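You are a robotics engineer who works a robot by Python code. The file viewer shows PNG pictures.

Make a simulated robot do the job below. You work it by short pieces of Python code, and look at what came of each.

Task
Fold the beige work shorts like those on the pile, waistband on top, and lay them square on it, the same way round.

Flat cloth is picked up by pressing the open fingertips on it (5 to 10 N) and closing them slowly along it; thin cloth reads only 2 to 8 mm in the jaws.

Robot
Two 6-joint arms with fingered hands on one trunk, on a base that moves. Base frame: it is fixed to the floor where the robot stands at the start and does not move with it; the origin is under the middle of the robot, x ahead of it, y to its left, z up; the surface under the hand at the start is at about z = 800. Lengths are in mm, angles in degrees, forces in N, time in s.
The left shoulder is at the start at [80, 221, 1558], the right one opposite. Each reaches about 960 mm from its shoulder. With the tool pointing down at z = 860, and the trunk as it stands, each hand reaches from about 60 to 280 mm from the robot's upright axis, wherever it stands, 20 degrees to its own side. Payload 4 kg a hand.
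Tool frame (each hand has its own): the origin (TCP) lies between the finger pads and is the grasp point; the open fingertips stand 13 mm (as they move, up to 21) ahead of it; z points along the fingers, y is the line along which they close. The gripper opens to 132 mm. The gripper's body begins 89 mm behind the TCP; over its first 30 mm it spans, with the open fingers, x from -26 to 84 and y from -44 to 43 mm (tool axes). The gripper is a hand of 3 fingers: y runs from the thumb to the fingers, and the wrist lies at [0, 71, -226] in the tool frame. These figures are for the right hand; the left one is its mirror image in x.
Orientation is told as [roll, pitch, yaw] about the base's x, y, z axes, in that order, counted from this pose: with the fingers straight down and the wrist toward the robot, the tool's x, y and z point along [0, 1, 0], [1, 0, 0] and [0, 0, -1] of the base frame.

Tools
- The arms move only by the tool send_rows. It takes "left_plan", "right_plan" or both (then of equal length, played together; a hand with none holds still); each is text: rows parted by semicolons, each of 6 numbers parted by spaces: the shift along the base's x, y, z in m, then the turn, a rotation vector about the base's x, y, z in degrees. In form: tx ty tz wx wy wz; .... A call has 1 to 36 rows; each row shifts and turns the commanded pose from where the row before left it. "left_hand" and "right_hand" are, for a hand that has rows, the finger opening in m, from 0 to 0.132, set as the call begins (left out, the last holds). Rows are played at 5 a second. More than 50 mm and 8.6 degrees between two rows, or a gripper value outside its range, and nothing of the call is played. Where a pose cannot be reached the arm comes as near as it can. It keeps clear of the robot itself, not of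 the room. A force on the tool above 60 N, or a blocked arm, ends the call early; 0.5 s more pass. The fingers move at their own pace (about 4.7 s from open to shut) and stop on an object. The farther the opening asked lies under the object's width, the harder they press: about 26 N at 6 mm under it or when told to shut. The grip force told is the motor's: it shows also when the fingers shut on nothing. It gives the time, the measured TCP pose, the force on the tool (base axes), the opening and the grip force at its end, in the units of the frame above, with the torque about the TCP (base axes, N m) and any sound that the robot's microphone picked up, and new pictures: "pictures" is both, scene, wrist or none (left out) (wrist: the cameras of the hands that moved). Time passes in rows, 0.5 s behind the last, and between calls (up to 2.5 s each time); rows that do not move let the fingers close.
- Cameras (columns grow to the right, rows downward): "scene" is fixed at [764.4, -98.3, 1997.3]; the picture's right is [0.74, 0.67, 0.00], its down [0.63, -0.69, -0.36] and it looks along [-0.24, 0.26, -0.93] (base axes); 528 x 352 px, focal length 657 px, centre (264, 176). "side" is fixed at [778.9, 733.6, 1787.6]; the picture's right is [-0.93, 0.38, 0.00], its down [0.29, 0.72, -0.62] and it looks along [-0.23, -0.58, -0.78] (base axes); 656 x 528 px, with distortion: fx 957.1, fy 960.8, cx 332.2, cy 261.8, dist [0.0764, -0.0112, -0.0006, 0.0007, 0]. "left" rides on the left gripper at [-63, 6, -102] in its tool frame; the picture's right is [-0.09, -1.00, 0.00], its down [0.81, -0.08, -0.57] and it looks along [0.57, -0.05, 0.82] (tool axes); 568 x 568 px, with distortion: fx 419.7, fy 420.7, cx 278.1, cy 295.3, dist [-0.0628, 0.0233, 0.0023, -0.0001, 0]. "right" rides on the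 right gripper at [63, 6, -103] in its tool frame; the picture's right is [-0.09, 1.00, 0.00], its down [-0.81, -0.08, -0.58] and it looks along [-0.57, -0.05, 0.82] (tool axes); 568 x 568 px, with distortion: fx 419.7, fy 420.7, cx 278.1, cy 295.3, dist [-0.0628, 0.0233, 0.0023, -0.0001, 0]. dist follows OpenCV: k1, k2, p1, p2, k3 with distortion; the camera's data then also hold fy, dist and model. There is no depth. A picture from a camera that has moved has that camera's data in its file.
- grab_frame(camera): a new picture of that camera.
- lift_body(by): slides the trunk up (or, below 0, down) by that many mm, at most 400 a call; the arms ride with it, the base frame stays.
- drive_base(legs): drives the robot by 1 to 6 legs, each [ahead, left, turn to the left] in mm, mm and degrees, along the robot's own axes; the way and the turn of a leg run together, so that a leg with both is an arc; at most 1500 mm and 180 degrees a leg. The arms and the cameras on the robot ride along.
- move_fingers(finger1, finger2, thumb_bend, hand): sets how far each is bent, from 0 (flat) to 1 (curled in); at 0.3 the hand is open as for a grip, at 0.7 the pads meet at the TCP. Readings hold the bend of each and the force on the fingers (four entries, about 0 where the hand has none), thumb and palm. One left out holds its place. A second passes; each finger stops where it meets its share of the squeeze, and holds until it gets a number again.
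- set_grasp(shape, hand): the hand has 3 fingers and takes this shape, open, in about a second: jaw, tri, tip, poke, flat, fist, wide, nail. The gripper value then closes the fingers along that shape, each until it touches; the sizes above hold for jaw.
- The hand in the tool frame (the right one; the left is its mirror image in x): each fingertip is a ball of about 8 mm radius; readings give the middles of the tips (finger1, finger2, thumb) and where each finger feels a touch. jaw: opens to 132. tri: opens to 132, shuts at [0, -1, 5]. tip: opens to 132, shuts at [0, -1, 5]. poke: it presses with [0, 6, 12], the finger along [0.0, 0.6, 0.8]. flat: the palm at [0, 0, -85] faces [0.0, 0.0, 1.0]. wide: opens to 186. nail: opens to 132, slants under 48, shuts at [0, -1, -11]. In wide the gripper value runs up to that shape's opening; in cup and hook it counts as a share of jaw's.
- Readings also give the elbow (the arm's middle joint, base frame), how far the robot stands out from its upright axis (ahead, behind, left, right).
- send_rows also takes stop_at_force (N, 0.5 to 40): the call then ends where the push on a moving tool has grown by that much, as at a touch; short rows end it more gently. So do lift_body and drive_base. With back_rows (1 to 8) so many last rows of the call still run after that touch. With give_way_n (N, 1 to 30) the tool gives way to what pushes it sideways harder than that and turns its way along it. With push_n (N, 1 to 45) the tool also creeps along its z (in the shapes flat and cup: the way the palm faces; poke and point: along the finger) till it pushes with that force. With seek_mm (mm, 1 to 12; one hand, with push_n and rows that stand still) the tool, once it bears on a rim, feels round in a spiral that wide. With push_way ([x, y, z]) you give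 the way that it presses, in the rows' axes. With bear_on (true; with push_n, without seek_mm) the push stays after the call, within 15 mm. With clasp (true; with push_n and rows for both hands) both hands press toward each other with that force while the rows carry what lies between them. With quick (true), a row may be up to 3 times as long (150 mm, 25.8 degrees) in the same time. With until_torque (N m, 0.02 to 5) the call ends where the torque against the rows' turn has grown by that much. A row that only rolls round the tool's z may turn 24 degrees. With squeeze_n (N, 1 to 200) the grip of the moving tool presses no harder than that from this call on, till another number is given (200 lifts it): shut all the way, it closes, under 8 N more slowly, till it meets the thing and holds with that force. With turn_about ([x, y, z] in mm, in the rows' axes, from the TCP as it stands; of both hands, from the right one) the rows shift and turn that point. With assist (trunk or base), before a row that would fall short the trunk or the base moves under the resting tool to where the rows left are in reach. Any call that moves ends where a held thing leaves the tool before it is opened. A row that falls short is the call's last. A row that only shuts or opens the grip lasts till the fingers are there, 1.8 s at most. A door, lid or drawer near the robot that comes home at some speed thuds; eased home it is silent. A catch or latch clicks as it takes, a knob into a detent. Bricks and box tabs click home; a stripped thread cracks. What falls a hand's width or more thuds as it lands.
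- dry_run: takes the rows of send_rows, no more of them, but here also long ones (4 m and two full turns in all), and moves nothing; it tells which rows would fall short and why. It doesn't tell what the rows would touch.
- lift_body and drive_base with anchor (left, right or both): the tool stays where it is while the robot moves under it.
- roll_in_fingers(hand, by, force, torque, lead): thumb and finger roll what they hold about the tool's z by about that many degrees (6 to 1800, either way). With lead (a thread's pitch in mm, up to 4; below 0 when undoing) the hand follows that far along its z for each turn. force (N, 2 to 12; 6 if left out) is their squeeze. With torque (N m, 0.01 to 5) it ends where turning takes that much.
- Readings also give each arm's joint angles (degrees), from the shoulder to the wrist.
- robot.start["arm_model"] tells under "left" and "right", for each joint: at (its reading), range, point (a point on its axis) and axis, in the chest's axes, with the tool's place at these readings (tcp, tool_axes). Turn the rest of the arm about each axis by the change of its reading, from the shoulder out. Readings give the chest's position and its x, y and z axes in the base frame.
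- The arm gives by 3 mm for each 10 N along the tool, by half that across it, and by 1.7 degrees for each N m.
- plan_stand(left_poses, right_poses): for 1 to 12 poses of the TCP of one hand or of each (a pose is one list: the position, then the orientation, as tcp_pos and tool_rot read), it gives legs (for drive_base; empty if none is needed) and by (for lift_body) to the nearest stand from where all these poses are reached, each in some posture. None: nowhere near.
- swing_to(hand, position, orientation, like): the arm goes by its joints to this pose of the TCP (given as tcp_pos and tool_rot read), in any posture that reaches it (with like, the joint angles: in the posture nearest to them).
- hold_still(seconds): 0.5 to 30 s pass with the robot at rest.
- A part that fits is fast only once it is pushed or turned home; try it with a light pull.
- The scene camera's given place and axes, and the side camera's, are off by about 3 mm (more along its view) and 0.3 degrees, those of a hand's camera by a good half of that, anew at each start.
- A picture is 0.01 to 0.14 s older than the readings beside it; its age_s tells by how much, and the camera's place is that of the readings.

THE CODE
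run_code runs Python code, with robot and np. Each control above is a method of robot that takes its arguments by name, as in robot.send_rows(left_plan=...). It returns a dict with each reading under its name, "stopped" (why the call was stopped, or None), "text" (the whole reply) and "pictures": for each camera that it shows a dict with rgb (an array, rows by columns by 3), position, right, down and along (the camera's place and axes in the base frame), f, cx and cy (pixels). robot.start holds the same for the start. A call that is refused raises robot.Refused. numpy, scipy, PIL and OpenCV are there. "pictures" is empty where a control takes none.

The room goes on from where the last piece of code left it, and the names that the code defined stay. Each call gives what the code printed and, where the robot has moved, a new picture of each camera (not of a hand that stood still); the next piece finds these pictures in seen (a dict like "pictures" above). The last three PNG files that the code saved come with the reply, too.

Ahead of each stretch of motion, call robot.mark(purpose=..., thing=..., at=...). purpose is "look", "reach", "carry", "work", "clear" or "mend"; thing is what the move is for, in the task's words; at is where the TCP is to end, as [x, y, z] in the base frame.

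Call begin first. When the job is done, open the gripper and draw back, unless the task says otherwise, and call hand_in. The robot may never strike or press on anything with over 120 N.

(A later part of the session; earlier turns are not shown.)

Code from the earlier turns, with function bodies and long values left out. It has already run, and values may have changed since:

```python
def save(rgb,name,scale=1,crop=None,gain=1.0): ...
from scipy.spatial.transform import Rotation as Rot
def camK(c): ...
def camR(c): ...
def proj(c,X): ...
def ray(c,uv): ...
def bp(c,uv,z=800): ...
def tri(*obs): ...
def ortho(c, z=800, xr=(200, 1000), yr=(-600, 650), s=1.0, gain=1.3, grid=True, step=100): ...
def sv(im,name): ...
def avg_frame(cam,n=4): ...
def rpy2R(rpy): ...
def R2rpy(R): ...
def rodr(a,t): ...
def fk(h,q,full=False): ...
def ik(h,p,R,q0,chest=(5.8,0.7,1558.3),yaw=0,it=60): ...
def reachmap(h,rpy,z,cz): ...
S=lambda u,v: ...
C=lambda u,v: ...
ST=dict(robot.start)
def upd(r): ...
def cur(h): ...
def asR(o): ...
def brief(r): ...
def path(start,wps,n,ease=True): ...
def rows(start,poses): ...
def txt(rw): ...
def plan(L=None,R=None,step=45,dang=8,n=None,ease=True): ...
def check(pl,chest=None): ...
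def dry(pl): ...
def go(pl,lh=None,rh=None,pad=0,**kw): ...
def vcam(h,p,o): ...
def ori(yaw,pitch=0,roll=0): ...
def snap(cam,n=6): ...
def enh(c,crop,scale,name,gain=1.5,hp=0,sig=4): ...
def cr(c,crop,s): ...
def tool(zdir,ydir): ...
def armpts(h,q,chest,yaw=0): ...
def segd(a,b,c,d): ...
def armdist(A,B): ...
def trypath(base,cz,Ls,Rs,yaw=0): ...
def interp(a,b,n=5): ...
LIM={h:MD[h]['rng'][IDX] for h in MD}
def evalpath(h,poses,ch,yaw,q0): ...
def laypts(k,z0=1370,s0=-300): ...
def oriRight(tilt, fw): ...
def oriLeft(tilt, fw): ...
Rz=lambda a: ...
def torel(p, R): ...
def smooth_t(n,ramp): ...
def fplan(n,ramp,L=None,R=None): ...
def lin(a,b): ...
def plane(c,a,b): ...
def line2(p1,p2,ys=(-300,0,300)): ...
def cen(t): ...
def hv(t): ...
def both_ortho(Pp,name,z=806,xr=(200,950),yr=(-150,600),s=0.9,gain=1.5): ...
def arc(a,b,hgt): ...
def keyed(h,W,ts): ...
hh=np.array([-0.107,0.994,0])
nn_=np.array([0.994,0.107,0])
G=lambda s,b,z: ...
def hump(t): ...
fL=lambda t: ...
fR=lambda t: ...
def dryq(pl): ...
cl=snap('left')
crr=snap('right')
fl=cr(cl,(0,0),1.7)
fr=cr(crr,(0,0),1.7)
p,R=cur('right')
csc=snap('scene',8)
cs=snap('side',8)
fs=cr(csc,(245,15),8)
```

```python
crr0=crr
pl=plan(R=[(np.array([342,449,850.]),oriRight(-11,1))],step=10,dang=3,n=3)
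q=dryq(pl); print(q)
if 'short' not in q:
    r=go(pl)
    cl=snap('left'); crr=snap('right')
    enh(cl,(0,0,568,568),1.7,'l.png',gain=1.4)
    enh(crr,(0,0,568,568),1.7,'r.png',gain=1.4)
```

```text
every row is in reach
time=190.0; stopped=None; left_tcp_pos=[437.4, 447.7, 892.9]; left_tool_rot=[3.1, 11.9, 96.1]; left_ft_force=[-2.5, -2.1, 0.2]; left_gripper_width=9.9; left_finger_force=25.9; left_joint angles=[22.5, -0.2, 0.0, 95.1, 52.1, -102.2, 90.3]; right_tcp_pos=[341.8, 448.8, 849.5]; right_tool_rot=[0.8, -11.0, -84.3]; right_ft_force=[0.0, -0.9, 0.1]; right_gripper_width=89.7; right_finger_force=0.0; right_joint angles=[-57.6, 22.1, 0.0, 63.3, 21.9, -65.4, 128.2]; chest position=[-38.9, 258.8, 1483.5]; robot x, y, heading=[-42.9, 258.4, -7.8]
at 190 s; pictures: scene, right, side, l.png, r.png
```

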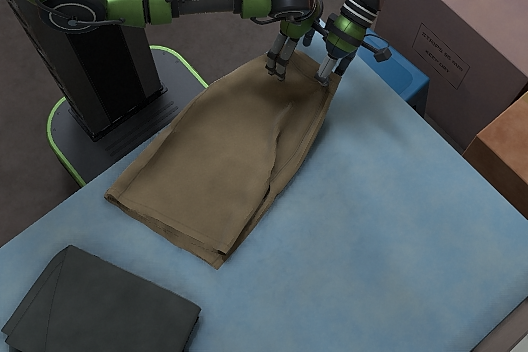

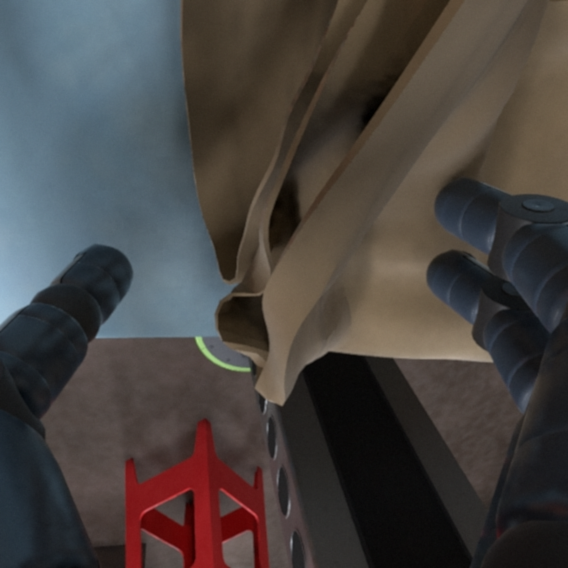

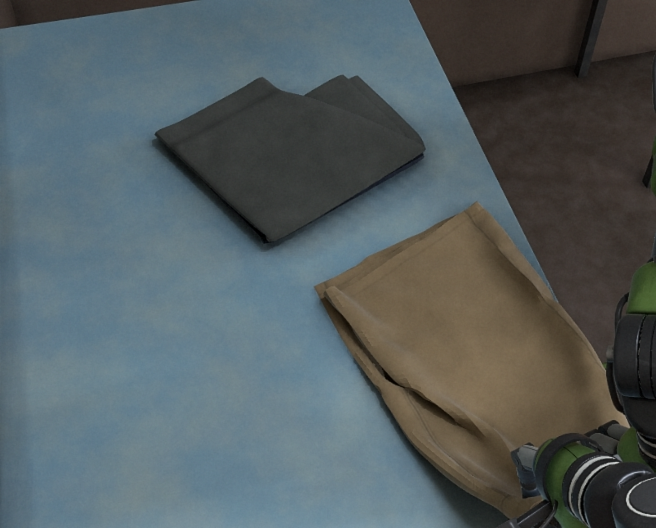

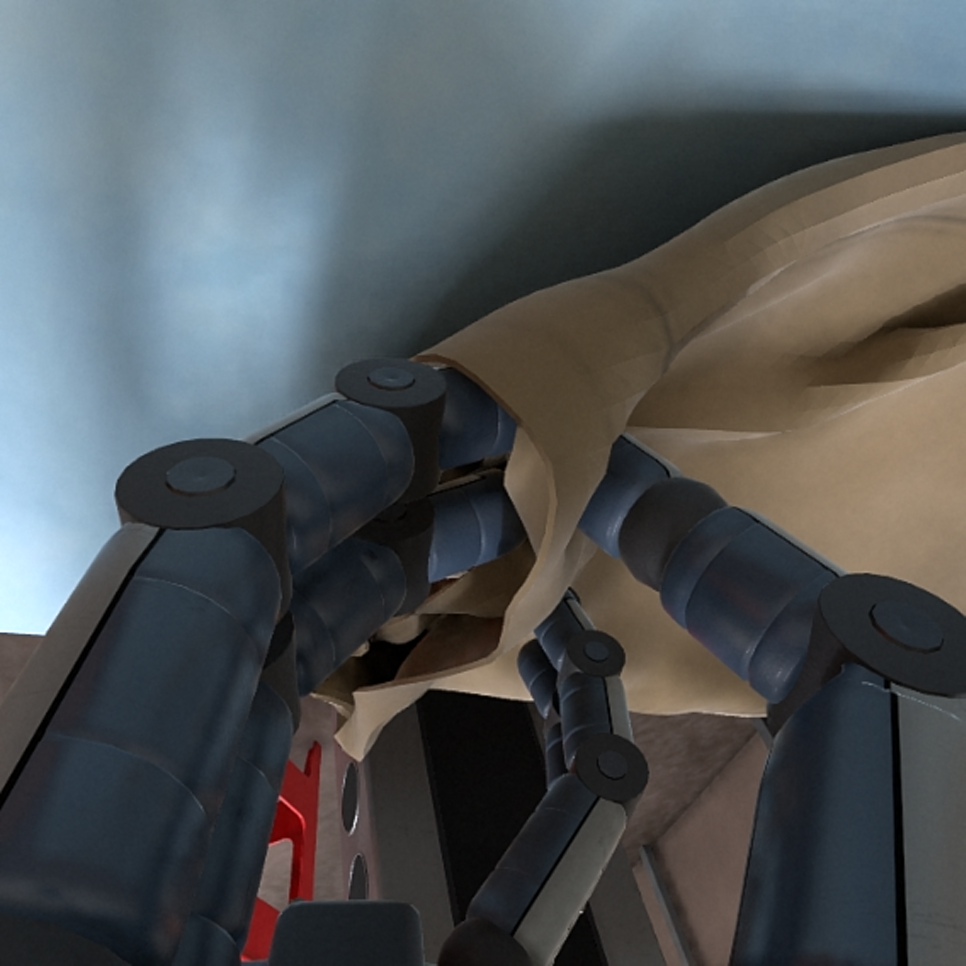

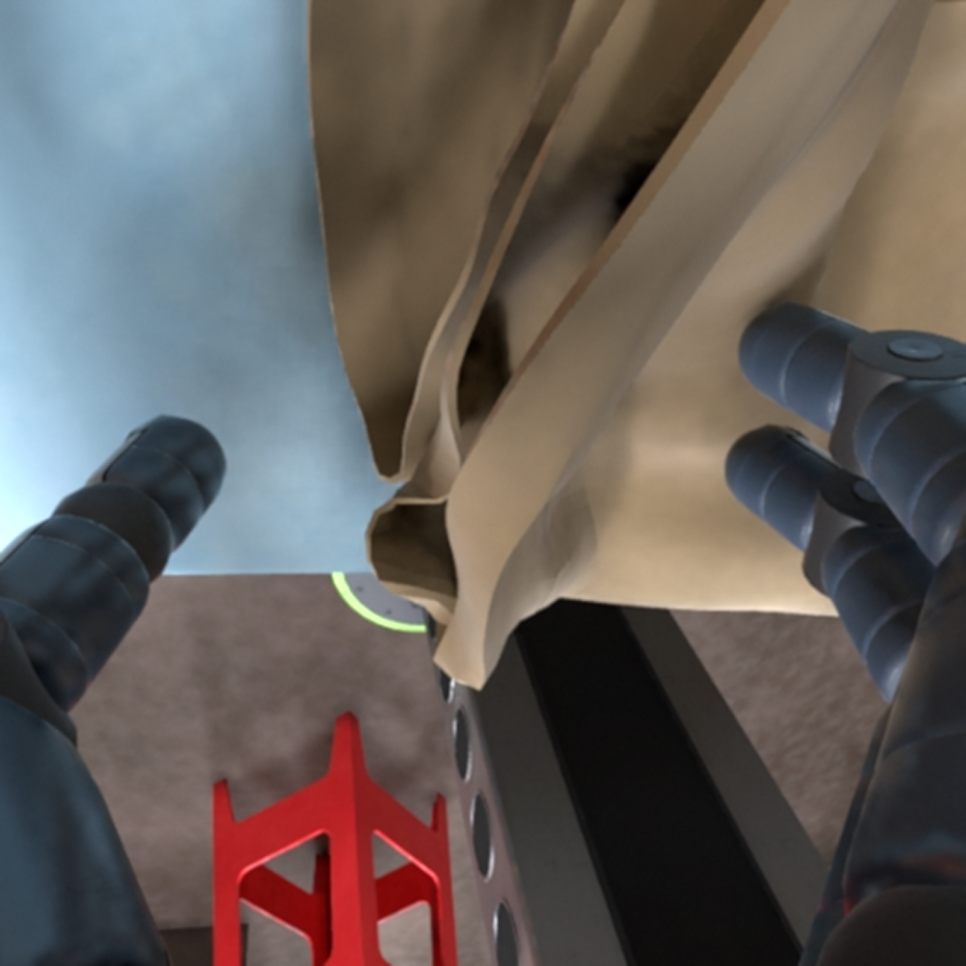

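```python
f0=cr(crr0,(0,0),1.7); f1=cr(crr,(0,0),1.7)
print('B',tri(f0(372,364),f1(391,480)))
print('top',tri(f0(456,567),f1(481,690)),tri(f0(414,542),f1(433,660)))
print('kink',tri(f0(372,374),f1(397,498)),tri(f0(354,392),f1(374,517)))
print(crr0['position'],crr['position'])
p,R=cur('right'); print([p+R@np.array(t) for t in ST['right_fingertips']])
enh(crr,(160,180,360,420),4.2,'r.png',gain=1.8)
```

```text
B (array([325.8, 462.2, 828.8]), [1.0604428035017937, 1.0406910763572905])
top (array([296.6, 449.6, 860.6]), [1.064922859491938, 1.039323288383136]) (array([295.4, 457. , 849.9]), [0.0691679225815434, 0.10953210191494044])
kink (array([328.7, 462.3, 840.2]), [2.2389333378301384, 2.2361518151659903]) (array([325.2, 466.4, 840.4]), [0.7610947661710281, 0.7374509160831093])
[383.6 466.8 966.8] [401.5 469.2 952.7]
[array([358.9, 398.4, 854.8]), array([335.5, 394.6, 853.5]), array([336.7, 500.2, 835.2])]
at 190 s; pictures: r.png
```

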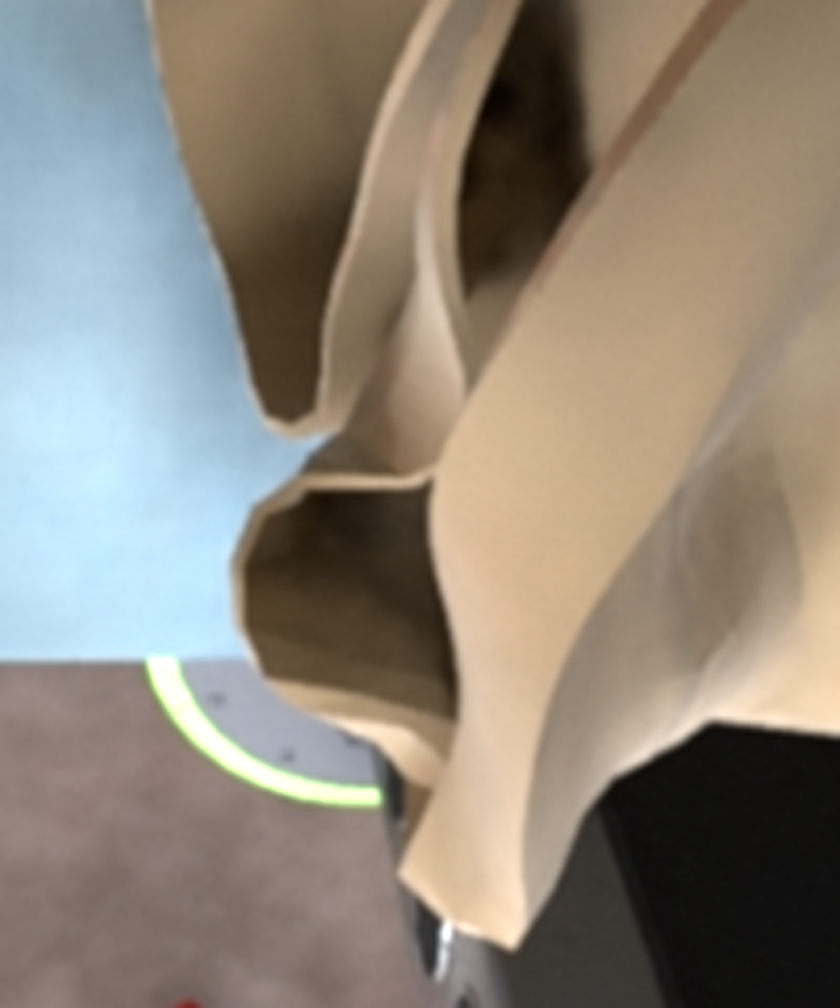

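```python
pl=plan(R=[(np.array([351,443,834.]),oriRight(-19,12))],step=8,dang=3.5,n=5)
q=dryq(pl); print(q)
if 'short' not in q:
    r=go(pl)
    p,R=cur('right'); print([p+R@np.array(t) for t in ST['right_fingertips']])
    rw=np.zeros((14,6)); rw[3:9,1]=-0.0007; rw[3:9,2]=-0.0004
    r=upd(robot.send_rows(right_plan=txt(rw),right_hand=0.0)); brief(r)
    p,R=cur('right'); print([p+R@np.array(t) for t in ST['right_fingertips']])
    cl=snap('left'); crr=snap('right')
    enh(cl,(0,0,568,568),1.7,'l.png',gain=1.5)
    enh(crr,(0,0,568,568),1.7,'r.png',gain=1.5)
```

```text
every row is in reach
time=191.9; stopped=None; left_tcp_pos=[437.4, 447.6, 892.9]; left_tool_rot=[3.1, 11.9, 96.0]; left_ft_force=[-2.2, -2.1, 0.2]; left_gripper_width=9.9; left_finger_force=26.1; left_joint angles=[22.5, -0.2, 0.0, 95.1, 52.1, -102.2, 90.3]; right_tcp_pos=[351.2, 443.0, 834.4]; right_tool_rot=[11.9, -19.1, -83.5]; right_ft_force=[-0.3, -1.2, -0.2]; right_gripper_width=89.7; right_finger_force=0.1; right_joint angles=[-62.3, 21.8, 0.0, 60.7, 8.1, -60.4, 129.5]; chest position=[-39.1, 258.7, 1483.5]; robot x, y, heading=[-42.9, 258.4, -7.8]
[array([369.7, 394.1, 849.1]), array([347.1, 389.3, 843.9]), array([346.5, 491.9, 813. ])]
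time=198.4; stopped=None; left_tcp_pos=[437.2, 447.7, 892.5]; left_tool_rot=[3.0, 11.9, 96.0]; left_ft_force=[-3.2, -1.8, -0.8]; left_gripper_width=9.5; left_finger_force=26.5; left_joint angles=[22.5, -0.2, 0.0, 95.1, 52.1, -102.2, 90.2]; right_tcp_pos=[351.2, 439.2, 832.2]; right_tool_rot=[11.9, -19.2, -83.6]; right_ft_force=[1.3, -1.1, 1.2]; right_gripper_width=0.0; right_finger_force=26.4; right_joint angles=[-62.1, 21.3, 0.0, 61.0, 8.1, -60.4, 129.3]; chest position=[-39.1, 258.8, 1483.5]; robot x, y, heading=[-42.9, 258.4, -7.8]
[array([365.5, 433.2, 831. ]), array([341.2, 427.7, 825.6]), array([351.4, 444.4, 825.3])]
at 198 s; pictures: scene, right, side, l.png, r.png
```

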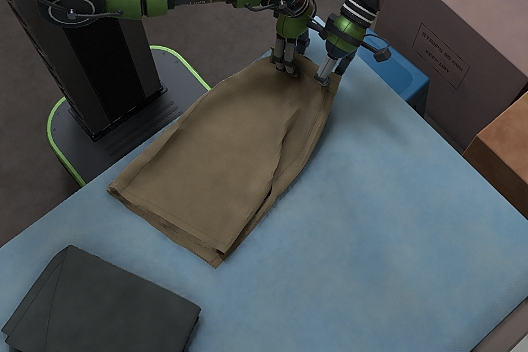

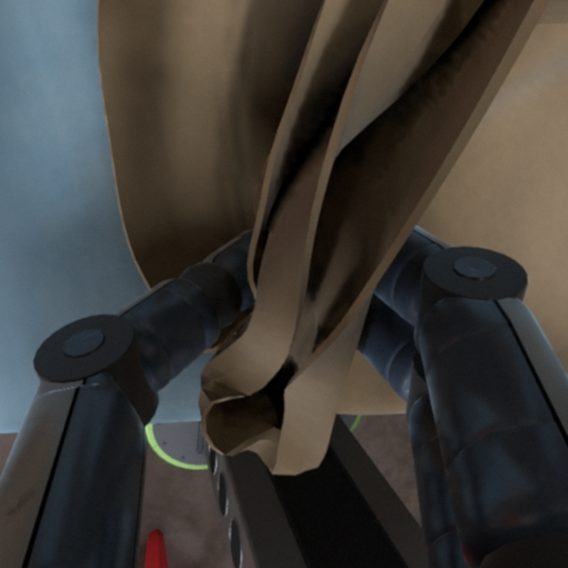

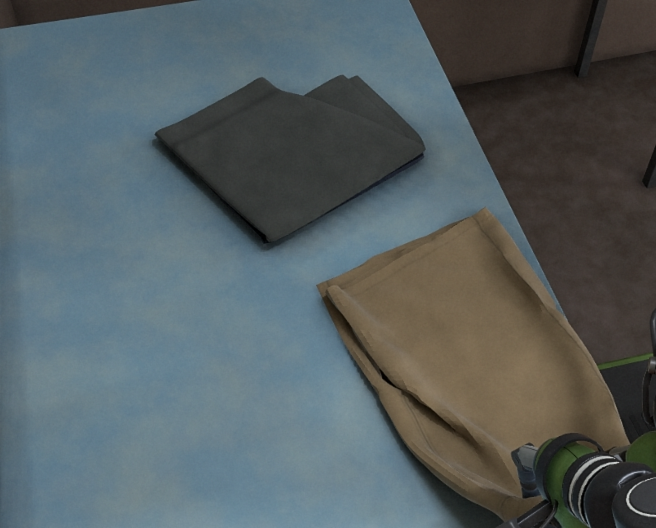

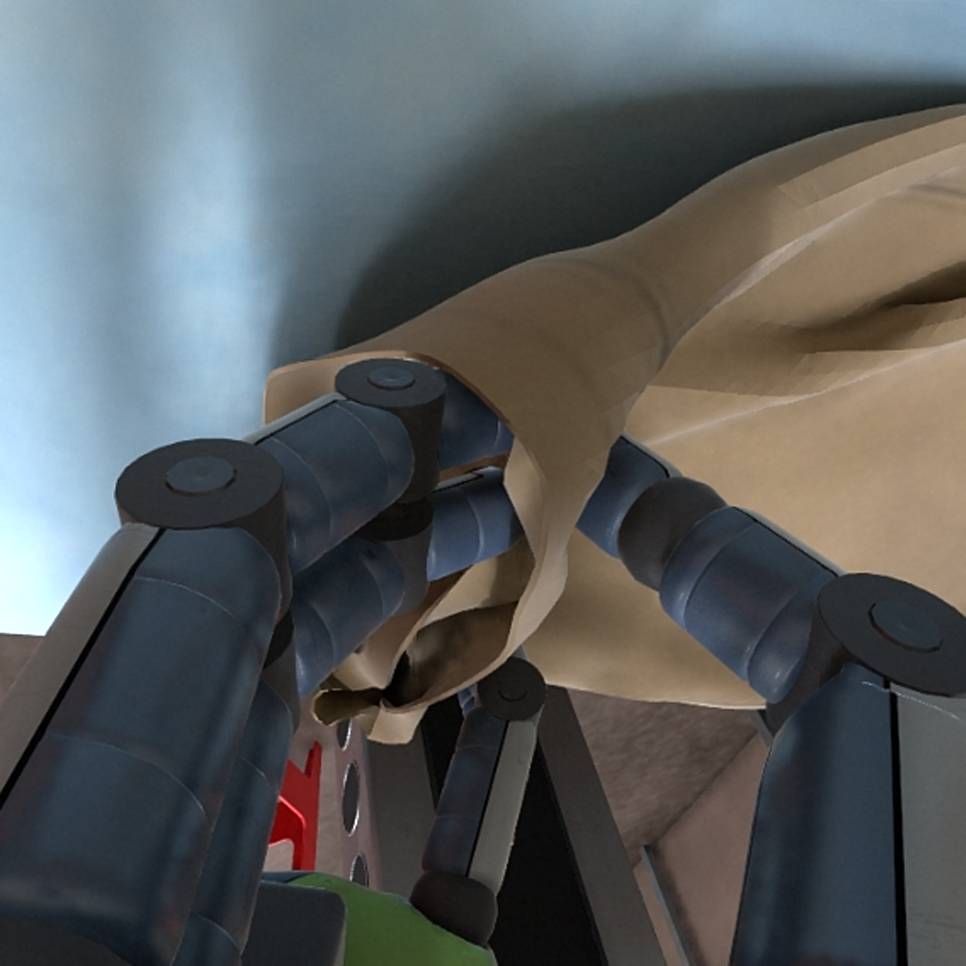

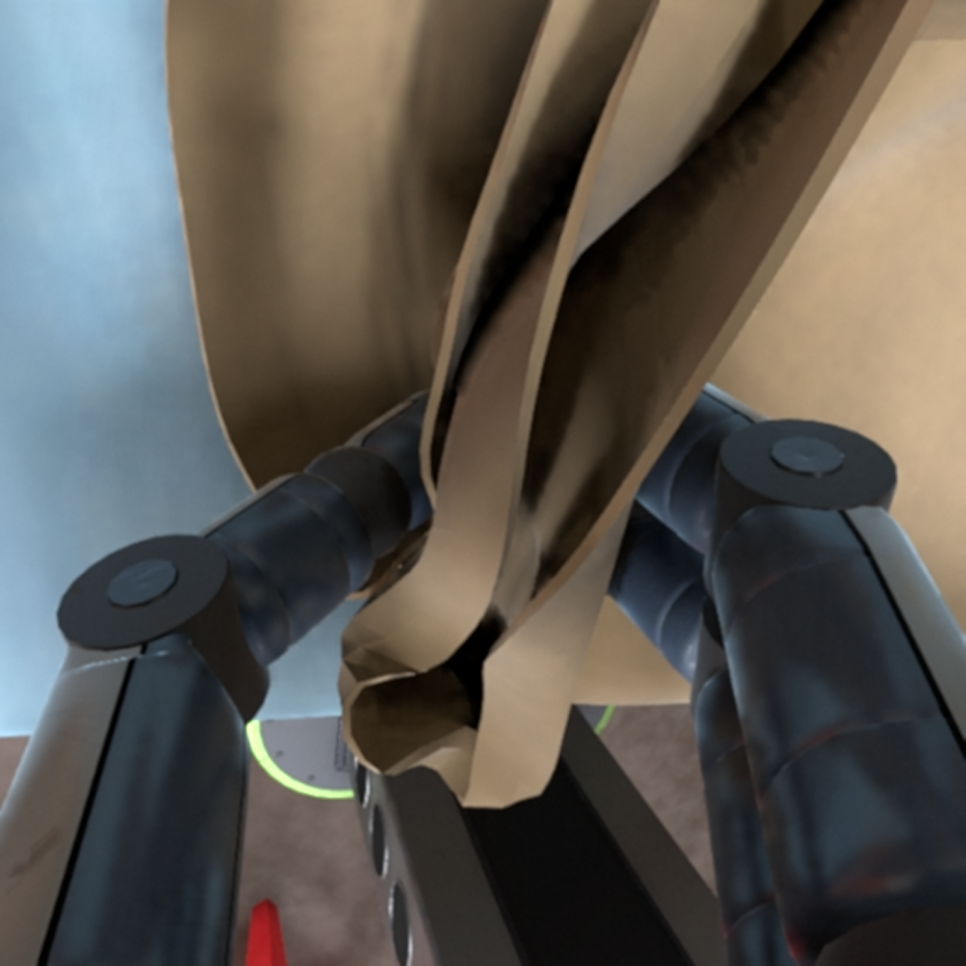

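```python
csc=snap('scene',8); cs=snap('side',8)
a=ortho(cs,806,(200,680),(-120,520),1.5,gain=1.5); b=ortho(csc,806,(200,680),(-120,520),1.5,gain=1.6)
sv(a,'a.png'); sv(b,'b.png')
```

```text
at 198 s; pictures: a.png, b.png
```

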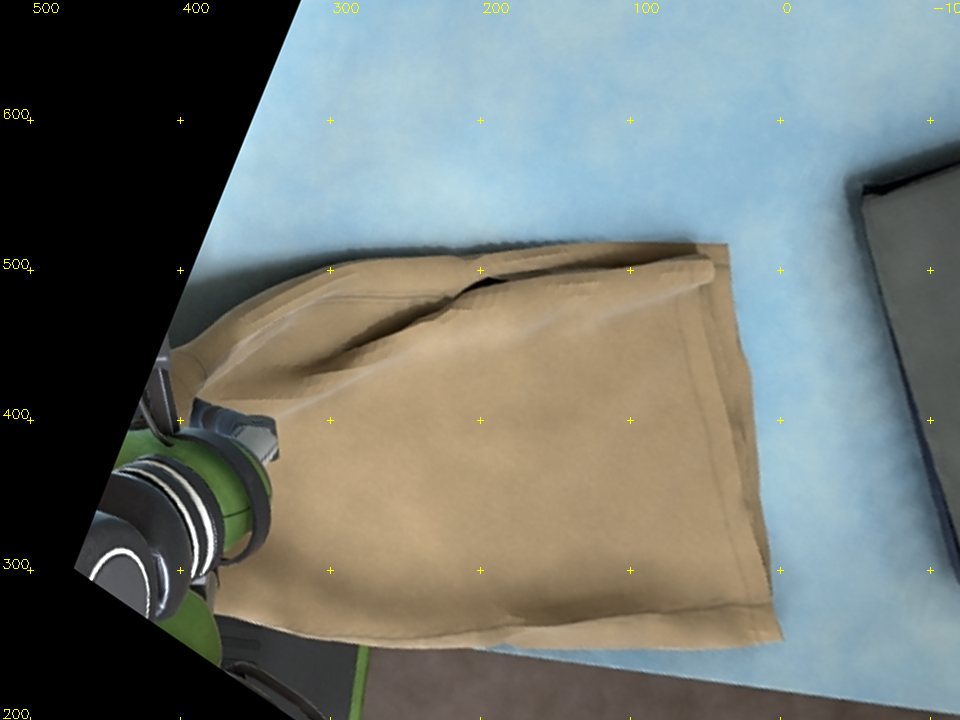

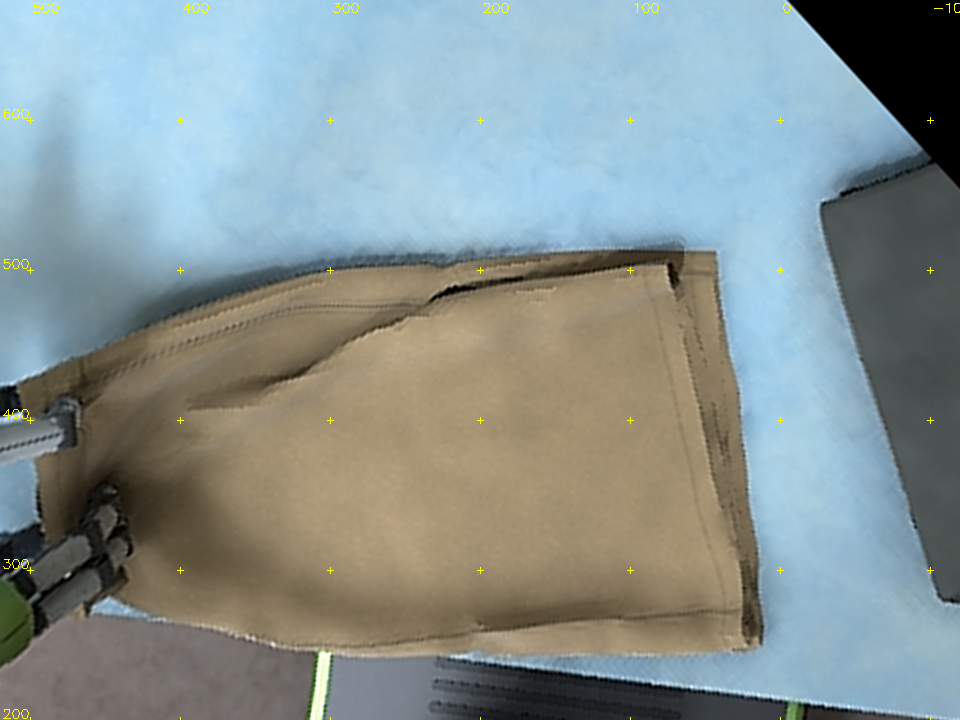

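```python
print(LIM)
def rotz(a): return Rot.from_euler('z',a,degrees=True).as_matrix()
qL=np.array(ST['left_joint angles']); qR=np.array(ST['right_joint angles'])
def ev(name,PL,PR,bx,by,hd,cz):
    ch=(bx+4,by,cz)
    wl,ml,al,ql=evalpath('left',[PL]*3,ch,hd-0.2,qL); wr,mr,ar,qr=evalpath('right',[PR]*3,ch,hd-0.2,qR)
    wl=evalpath('left',[PL],ch,hd-0.2,np.insert(ql[-1],2,0))[0]; wr=evalpath('right',[PR],ch,hd-0.2,np.insert(qr[-1],2,0))[0]
    print(f"  {name}: errL {wl:.0f} errR {wr:.0f} dist {armdist(al[-1],ar[-1]):.0f} qL {ql[-1].round(0)} qR {qr[-1].round(0)}")
print('now'); ev('now',cur('left'),cur('right'),-43,258,-7.8,1483.5)
ev('was tight',(np.array([437,450,890.]),oriLeft(0,-2)),(np.array([328,448,868.]),oriRight(-14,0)),-43,258,-7.8,1483.5)
Rp=rotz(12)
for bx,by in ((-43,258),(-40,180),(-35,120),(-25,60)):
    print(bx,by)
    ev('A',(G(-35,483,850),oriLeft(-20,5)),(G(-48,375,850),oriRight(30,0)),bx,by,-7.8,1483.5)
    ev('B',(G(150,495,822),oriLeft(25,0)),(G(150,292,822),oriRight(-20,0)),bx,by,-7.8,1483.5)
    ev('C',(np.array([620,-300,1095.]),Rp@oriLeft(20,25)),(np.array([420,-365,1095.]),Rp@oriRight(0,15)),bx,by,-7.8,1483.5)
    ev('D',(np.array([535,-62,855.]),Rp@oriLeft(25,0)),(np.array([335,-125,855.]),Rp@oriRight(-20,0)),bx,by,-7.8,1483.5)
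```

```text
{'left': array([[-107.,  107.],
       [ -66.,  124.],
       [   2.,  147.],
       [-164.,  164.],
       [-115.,  115.],
       [-172.,  172.]]), 'right': array([[-107.,  107.],
       [ -66.,  124.],
       [   2.,  147.],
       [-164.,  164.],
       [-115.,  115.],
       [-172.,  172.]])}
now
  now: errL 0 errR 0 dist 95 qL [  23.    0.   94.   52. -102.   90.] qR [-62.  22.  60.   9. -60. 129.]
  was tight: errL 0 errR 0 dist 71 qL [ 17.  -1.  98.  40. -99.  94.] qR [-59.  23.  66.  19. -70. 132.]
-43 258
  A: errL 10 errR 5 dist 104 qL [-41.  48.  19.  11. -48. 137.] qR [  20.   13.   63.   59. -115.   63.]
  B: errL 0 errR 0 dist 203 qL [ -7.   7.  69.  69. -65.  85.] qR [-39. -10.  98.  18. -80. 113.]
  C: errL 112 errR 190 dist 221 qL [-50.  73.   2.  -8. -10. 164.] qR [  45.   43.   70.   40. -115.   39.]
  D: errL 3 errR 0 dist 209 qL [-34.  45.  12.  99. -27.  67.] qR [  16.   -4.   97.   15. -107.   51.]
-40 180
  A: errL 0 errR 0 dist 109 qL [-36.  30.  51.  11. -63. 134.] qR [  11.    7.   71.   64. -108.   70.]
  B: errL 0 errR 0 dist 182 qL [  4.   4.  72.  67. -75.  82.] qR [-50.  -3.  91.  17. -77. 124.]
  C: errL 42 errR 209 dist 186 qL [-47.  72.   2.  -8.  -9. 164.] qR [  41.   33.   87.   49. -115.   53.]
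  D: errL 0 errR 0 dist 210 qL [-28.  25.  49.  69. -35.  98.] qR [   3.   -8.  101.   18. -103.   63.]
-35 120
  A: errL 0 errR 0 dist 109 qL [-32.  21.  65.  12. -69. 131.] qR [   2.    4.   75.   67. -101.   74.]
  B: errL 0 errR 0 dist 154 qL [ 13.   4.  73.  66. -83.  78.] qR [-57.   3.  84.  15. -74. 131.]
  C: errL 0 errR 208 dist 165 qL [-44.  55.  36.  -2. -26. 156.] qR [  37.   27.   98.   55. -115.   62.]
  D: errL 0 errR 0 dist 210 qL [-22.  17.  60.  66. -41. 100.] qR [  -7.  -10.  103.   19. -100.   73.]
-25 60
  A: errL 0 errR 0 dist 109 qL [-27.  13.  76.  13. -73. 126.] qR [ -6.   1.  78.  69. -94.  77.]
  B: errL 0 errR 0 dist 121 qL [ 22.   4.  73.  64. -91.  75.] qR [-63.  10.  76.  14. -71. 136.]
  C: errL 0 errR 198 dist 151 qL [-41.  41.  61.   2. -38. 151.] qR [  32.   21.  107.   59. -115.   71.]
  D: errL 0 errR 0 dist 210 qL [-16.  11.  70.  65. -48. 100.] qR [-18. -10. 104.  20. -96.  84.]
at 198 s; pictures: none, as the robot has not moved
```

```python
offL=np.array([0,-13,2.]); offR=np.array([0,0,5.])
def tcpfor(P,R,off): return np.array(P)-R@off
def pinch(h):
    p,R=cur(h); return p+R@np.mean([np.mean(ST[h+'_fingertips'][:2],0),ST[h+'_fingertips'][2]],0)
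sb=lambda P:np.round([hh@P,nn_@P,P[2]],1)
print(sb(pinch('left')),sb(pinch('right')),np.linalg.norm(pinch('left')-pinch('right')))
def WL(s,b,z,t,f): R=oriLeft(t,f); return (tcpfor(G(s,b,z),R,offL),R)
def WR(s,b,z,t,f): R=oriRight(t,f); return (tcpfor(G(s,b,z),R,offR),R)
ts=[0,0.33,0.66,1]
fL=keyed('left',[WL(372,483,912,10,-4),WL(318,484,965,5,-4),WL(238,484,1000,0,-4)],ts)
fR=keyed('right',[WR(376,381,878,-3,7),WR(318,376,958,7,3),WR(238,376,1000,13,3)],ts)
pl=fplan(15,3,L=fL,R=fR)
print([round(float(np.linalg.norm((a[0]+a[1]@offL)-(b[0]+b[1]@offR)))) for a,b in zip(pl['left'][0],pl['right'][0])])
check(pl); dry(pl)
```

```text
[384.8 482.3 893.2] [397.1 397.1 826.8] 108.77819474206767
left max step 22.2 1.3
right max step 27.7 4.3
[108, 108, 108, 108, 108, 107, 106, 107, 108, 109, 109, 109, 108, 108, 108]
left rows 15 worst 0.3 at 13 q_end [  -5.2    6.6    0.   108.3   39.4 -100.2  123.3]
right rows 15 worst 0.3 at 13 q_end [-28.2  -0.1   0.  113.   50.  -91.3 114.7]
every row is in reach
left fingertips at the last pose, as now bent (base frame): [[467.0, 297.0, 1000.0], [443.0, 295.0, 1000.0], [456.0, 281.0, 1001.0]]
right fingertips at the last pose, as now bent (base frame): [[361.0, 271.0, 998.0], [337.0, 268.0, 995.0], [347.0, 283.0, 1001.0]]
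at 198 s; pictures: scene, side
```

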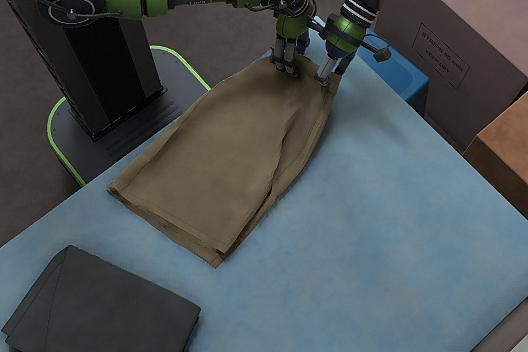

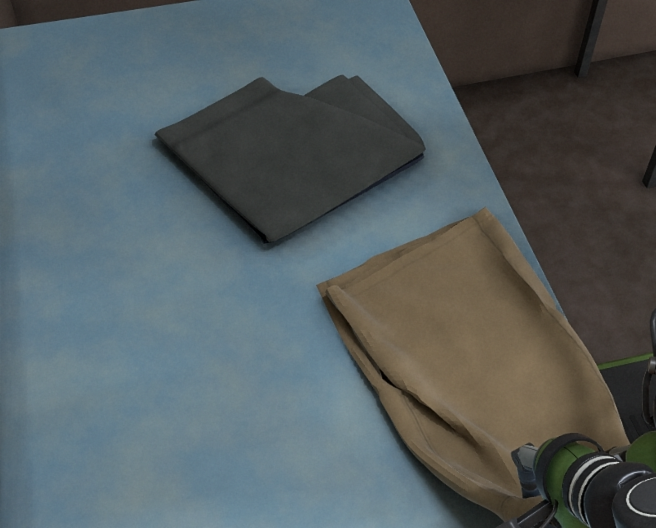

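```python
robot.mark(purpose='work',thing='beige work shorts (cross fold, waistband over the legs)',at=[490,10,850])
r=go(pl)
cl=snap('left'); crr=snap('right'); cs=snap('side'); csc=snap('scene')
enh(cl,(0,0,568,568),1.6,'l.png',gain=1.5)
enh(crr,(0,0,568,568),1.6,'r.png',gain=1.5)
enh(cs,(256,128,656,528),2.4,'s.png',gain=1.4)
```

```text
time=202.0; stopped=None; left_tcp_pos=[454.3, 300.8, 1003.3]; left_tool_rot=[4.1, 0.2, 96.1]; left_ft_force=[-2.9, -0.7, 1.3]; left_gripper_width=9.1; left_finger_force=26.2; left_joint angles=[-5.4, 6.4, 0.0, 109.3, 39.7, -100.6, 123.6]; right_tcp_pos=[347.9, 274.4, 1004.5]; right_tool_rot=[3.0, 13.3, -84.0]; right_ft_force=[1.2, 0.6, -1.3]; right_gripper_width=0.0; right_finger_force=26.0; right_joint angles=[-28.0, -0.9, 0.0, 114.2, 50.0, -91.0, 114.9]; chest position=[-39.2, 257.2, 1483.5]; robot x, y, heading=[-42.9, 258.4, -7.8]
at 202 s; pictures: scene, right, left, side, l.png, r.png, s.png
```

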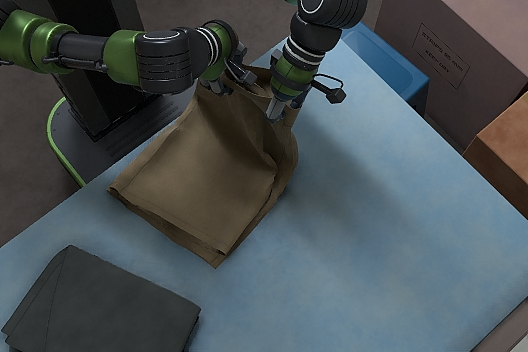

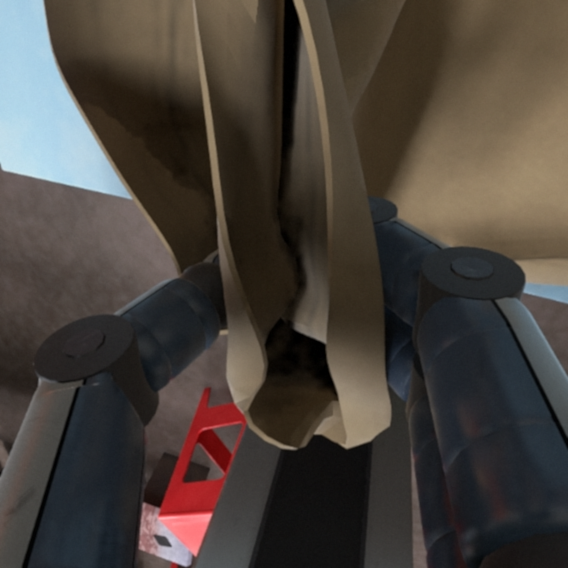

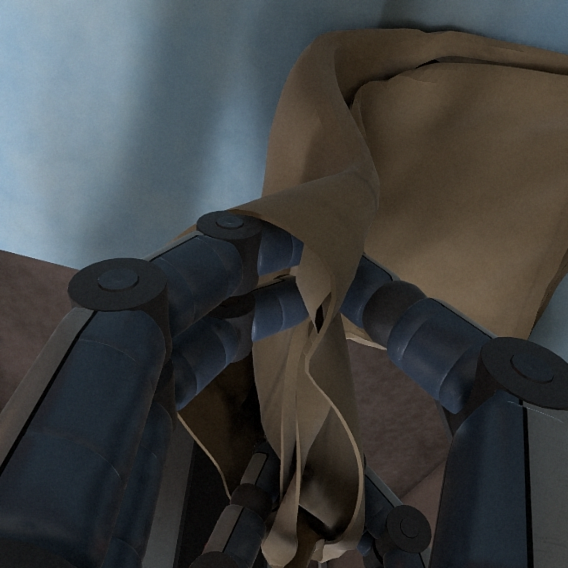

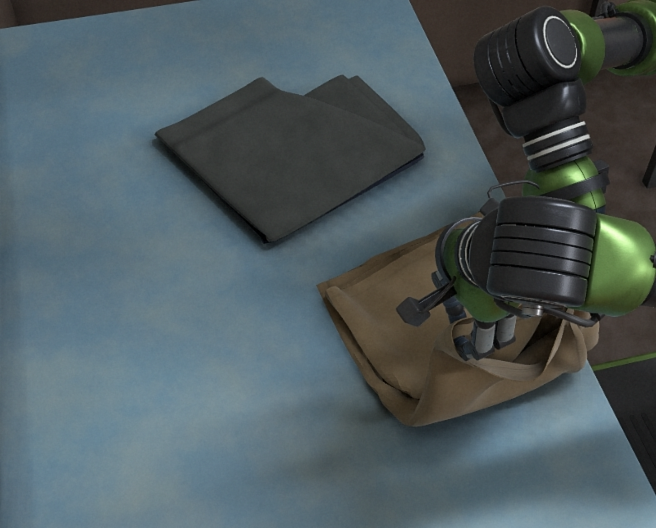

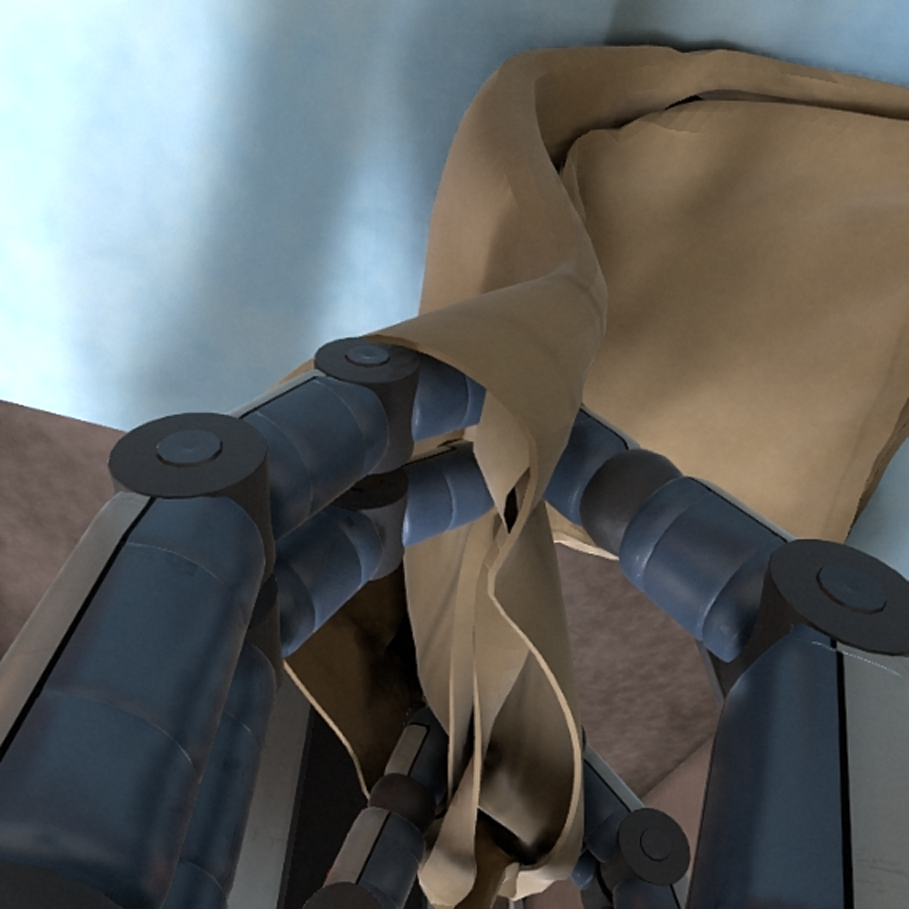

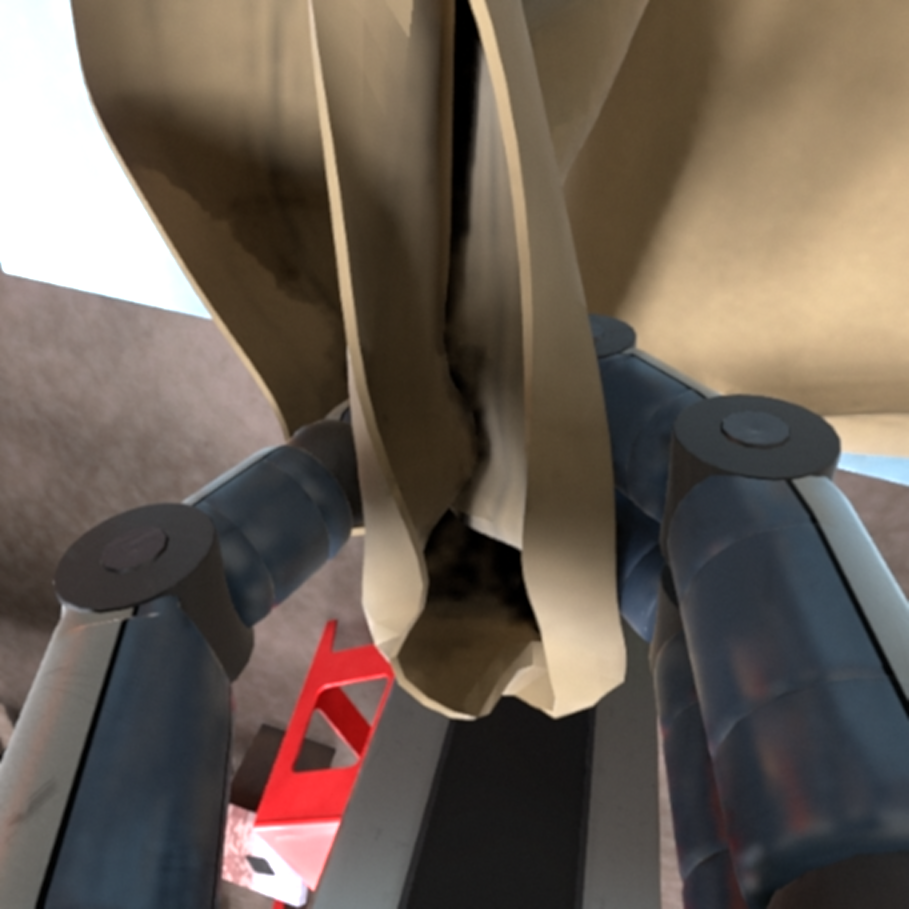

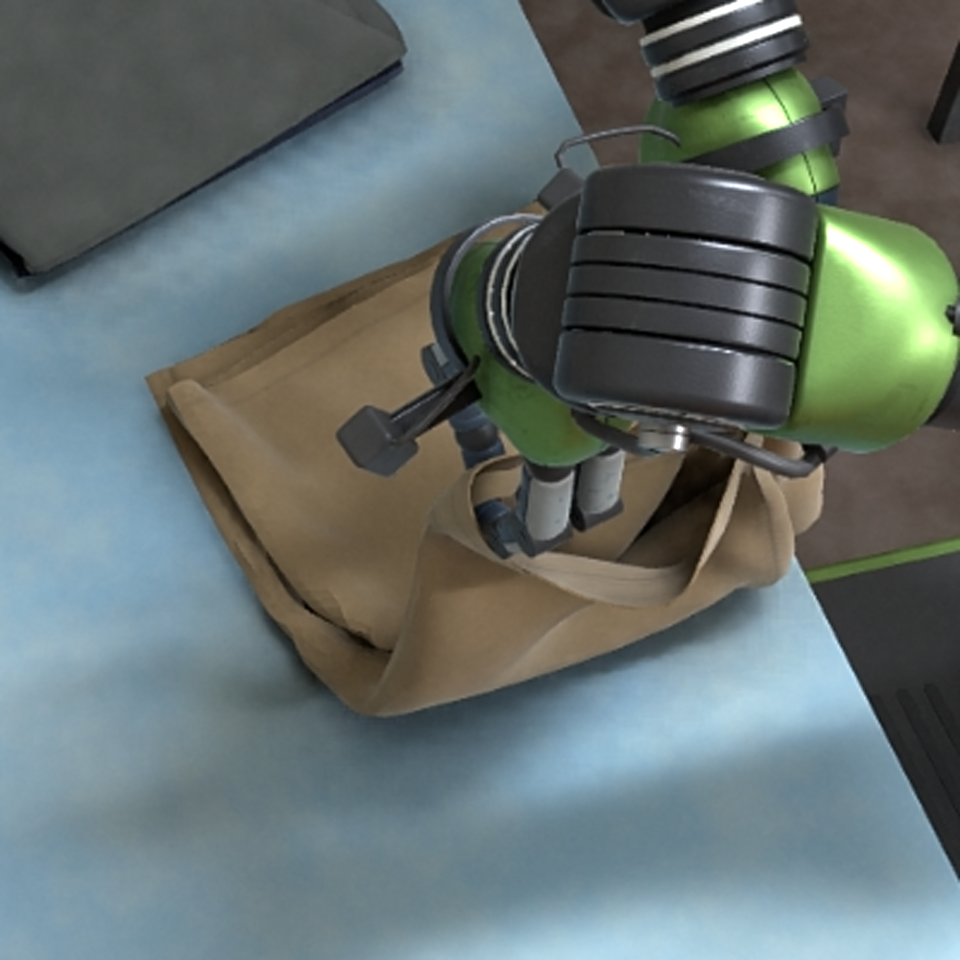

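```python
r=upd(robot.drive_base(legs=[[33,-136,0]])); brief(r)
print(sb(pinch('left')),sb(pinch('right')))
ts=[0,0.5,1]
fL=keyed('left',[WL(30,485,950,-12,-2),WL(-22,486,880,-20,-2)],ts)
fR=keyed('right',[WR(30,377,950,23,4),WR(-22,378,880,30,4)],ts)
pl=fplan(12,3,L=fL,R=fR); check(pl); dry(pl)
cs=snap('side'); csc=snap('scene')
enh(cs,(256,128,656,528),2.4,'s.png',gain=1.4)
```

```text
time=204.3; stopped=None; left_tcp_pos=[468.0, 162.9, 1003.0]; left_tool_rot=[3.9, 0.0, 96.4]; left_ft_force=[-3.1, -0.9, 1.2]; left_gripper_width=9.1; left_finger_force=26.5; left_joint angles=[-5.6, 6.3, 0.0, 109.4, 39.3, -100.4, 123.8]; right_tcp_pos=[361.6, 137.0, 1004.6]; right_tool_rot=[3.0, 13.2, -84.0]; right_ft_force=[0.5, 1.0, -1.2]; right_gripper_width=0.0; right_finger_force=25.8; right_joint angles=[-28.1, -0.8, 0.0, 114.1, 50.0, -91.0, 115.0]; chest position=[-25.5, 119.7, 1483.5]; robot x, y, heading=[-29.4, 118.8, -7.5]
[  99.1  482.7 1000.9] [ 98.9 374.1 999.2]
left max step 19.3 2.7
right max step 19.6 2.2
left rows 12 worst 0.3 at 1 q_end [-27.9  20.3   0.   71.9  16.2 -80.3 131.7]
right rows 12 worst 0.4 at 1 q_end [ -0.   -1.8   0.   87.2  69.1 -98.4  78.5]
every row is in reach
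left fingertips at the last pose, as now bent (base frame): [[496.0, 39.0, 882.0], [472.0, 37.0, 882.0], [486.0, 23.0, 877.0]]
right fingertips at the last pose, as now bent (base frame): [[390.0, 15.0, 877.0], [367.0, 13.0, 874.0], [377.0, 25.0, 883.0]]
at 204 s; pictures: scene, right, left, side, s.png
```

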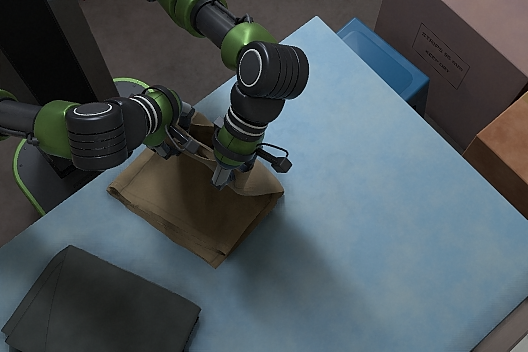

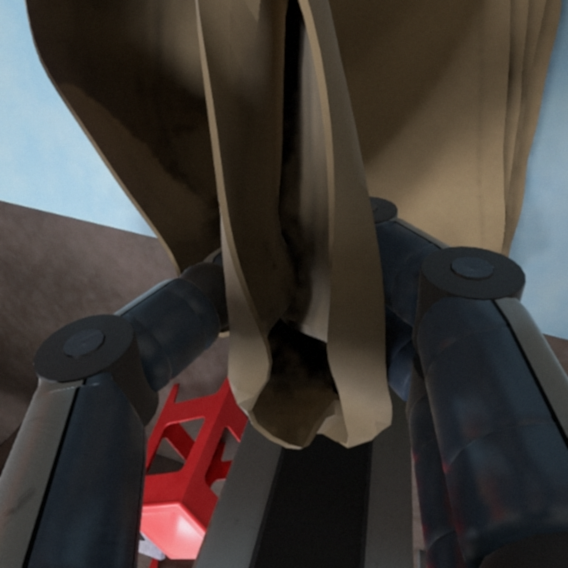

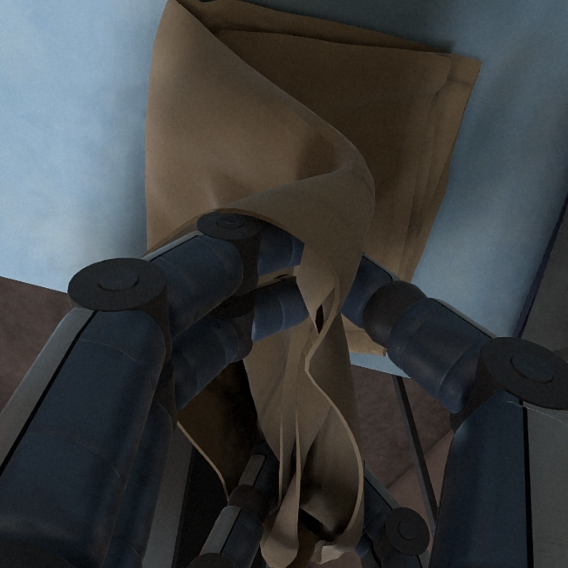

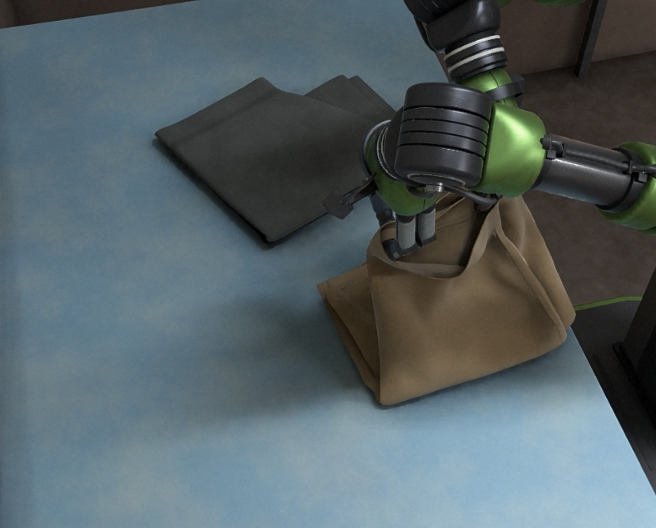

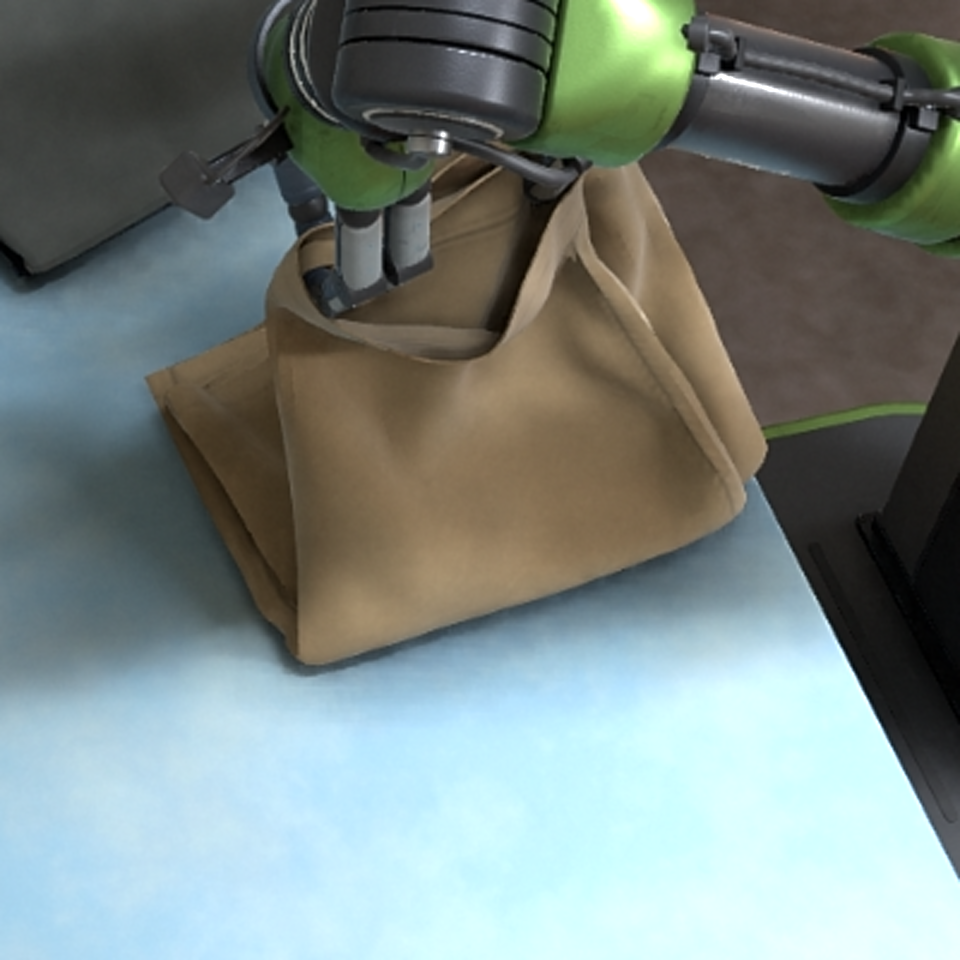

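```python
r=go(pl)
print(sb(pinch('left')),sb(pinch('right')))
cl=snap('left'); crr=snap('right'); cs=snap('side'); csc=snap('scene')
a=ortho(cs,815,(200,620),(-120,320),2,gain=1.5); b=ortho(csc,815,(200,620),(-120,320),2,gain=1.6)
sv(a,'a.png'); sv(b,'b.png')
```

```text
time=208.2; stopped=None; left_tcp_pos=[483.4, 40.1, 886.7]; left_tool_rot=[2.2, -20.0, 96.1]; left_ft_force=[-2.5, -0.2, 1.1]; left_gripper_width=8.7; left_finger_force=26.4; left_joint angles=[-28.1, 19.6, 0.0, 73.5, 16.1, -81.0, 132.1]; right_tcp_pos=[377.3, 16.3, 884.4]; right_tool_rot=[3.8, 30.0, -83.8]; right_ft_force=[0.4, 1.7, 0.0]; right_gripper_width=0.0; right_finger_force=25.8; right_joint angles=[-0.3, -2.4, 0.0, 88.3, 69.1, -98.4, 78.8]; chest position=[-25.0, 117.6, 1483.5]; robot x, y, heading=[-29.4, 118.8, -7.5]
[-22.5 484.8 880.4] [-21.3 377.  879.9]
at 208 s; pictures: scene, right, left, side, a.png, b.png
```

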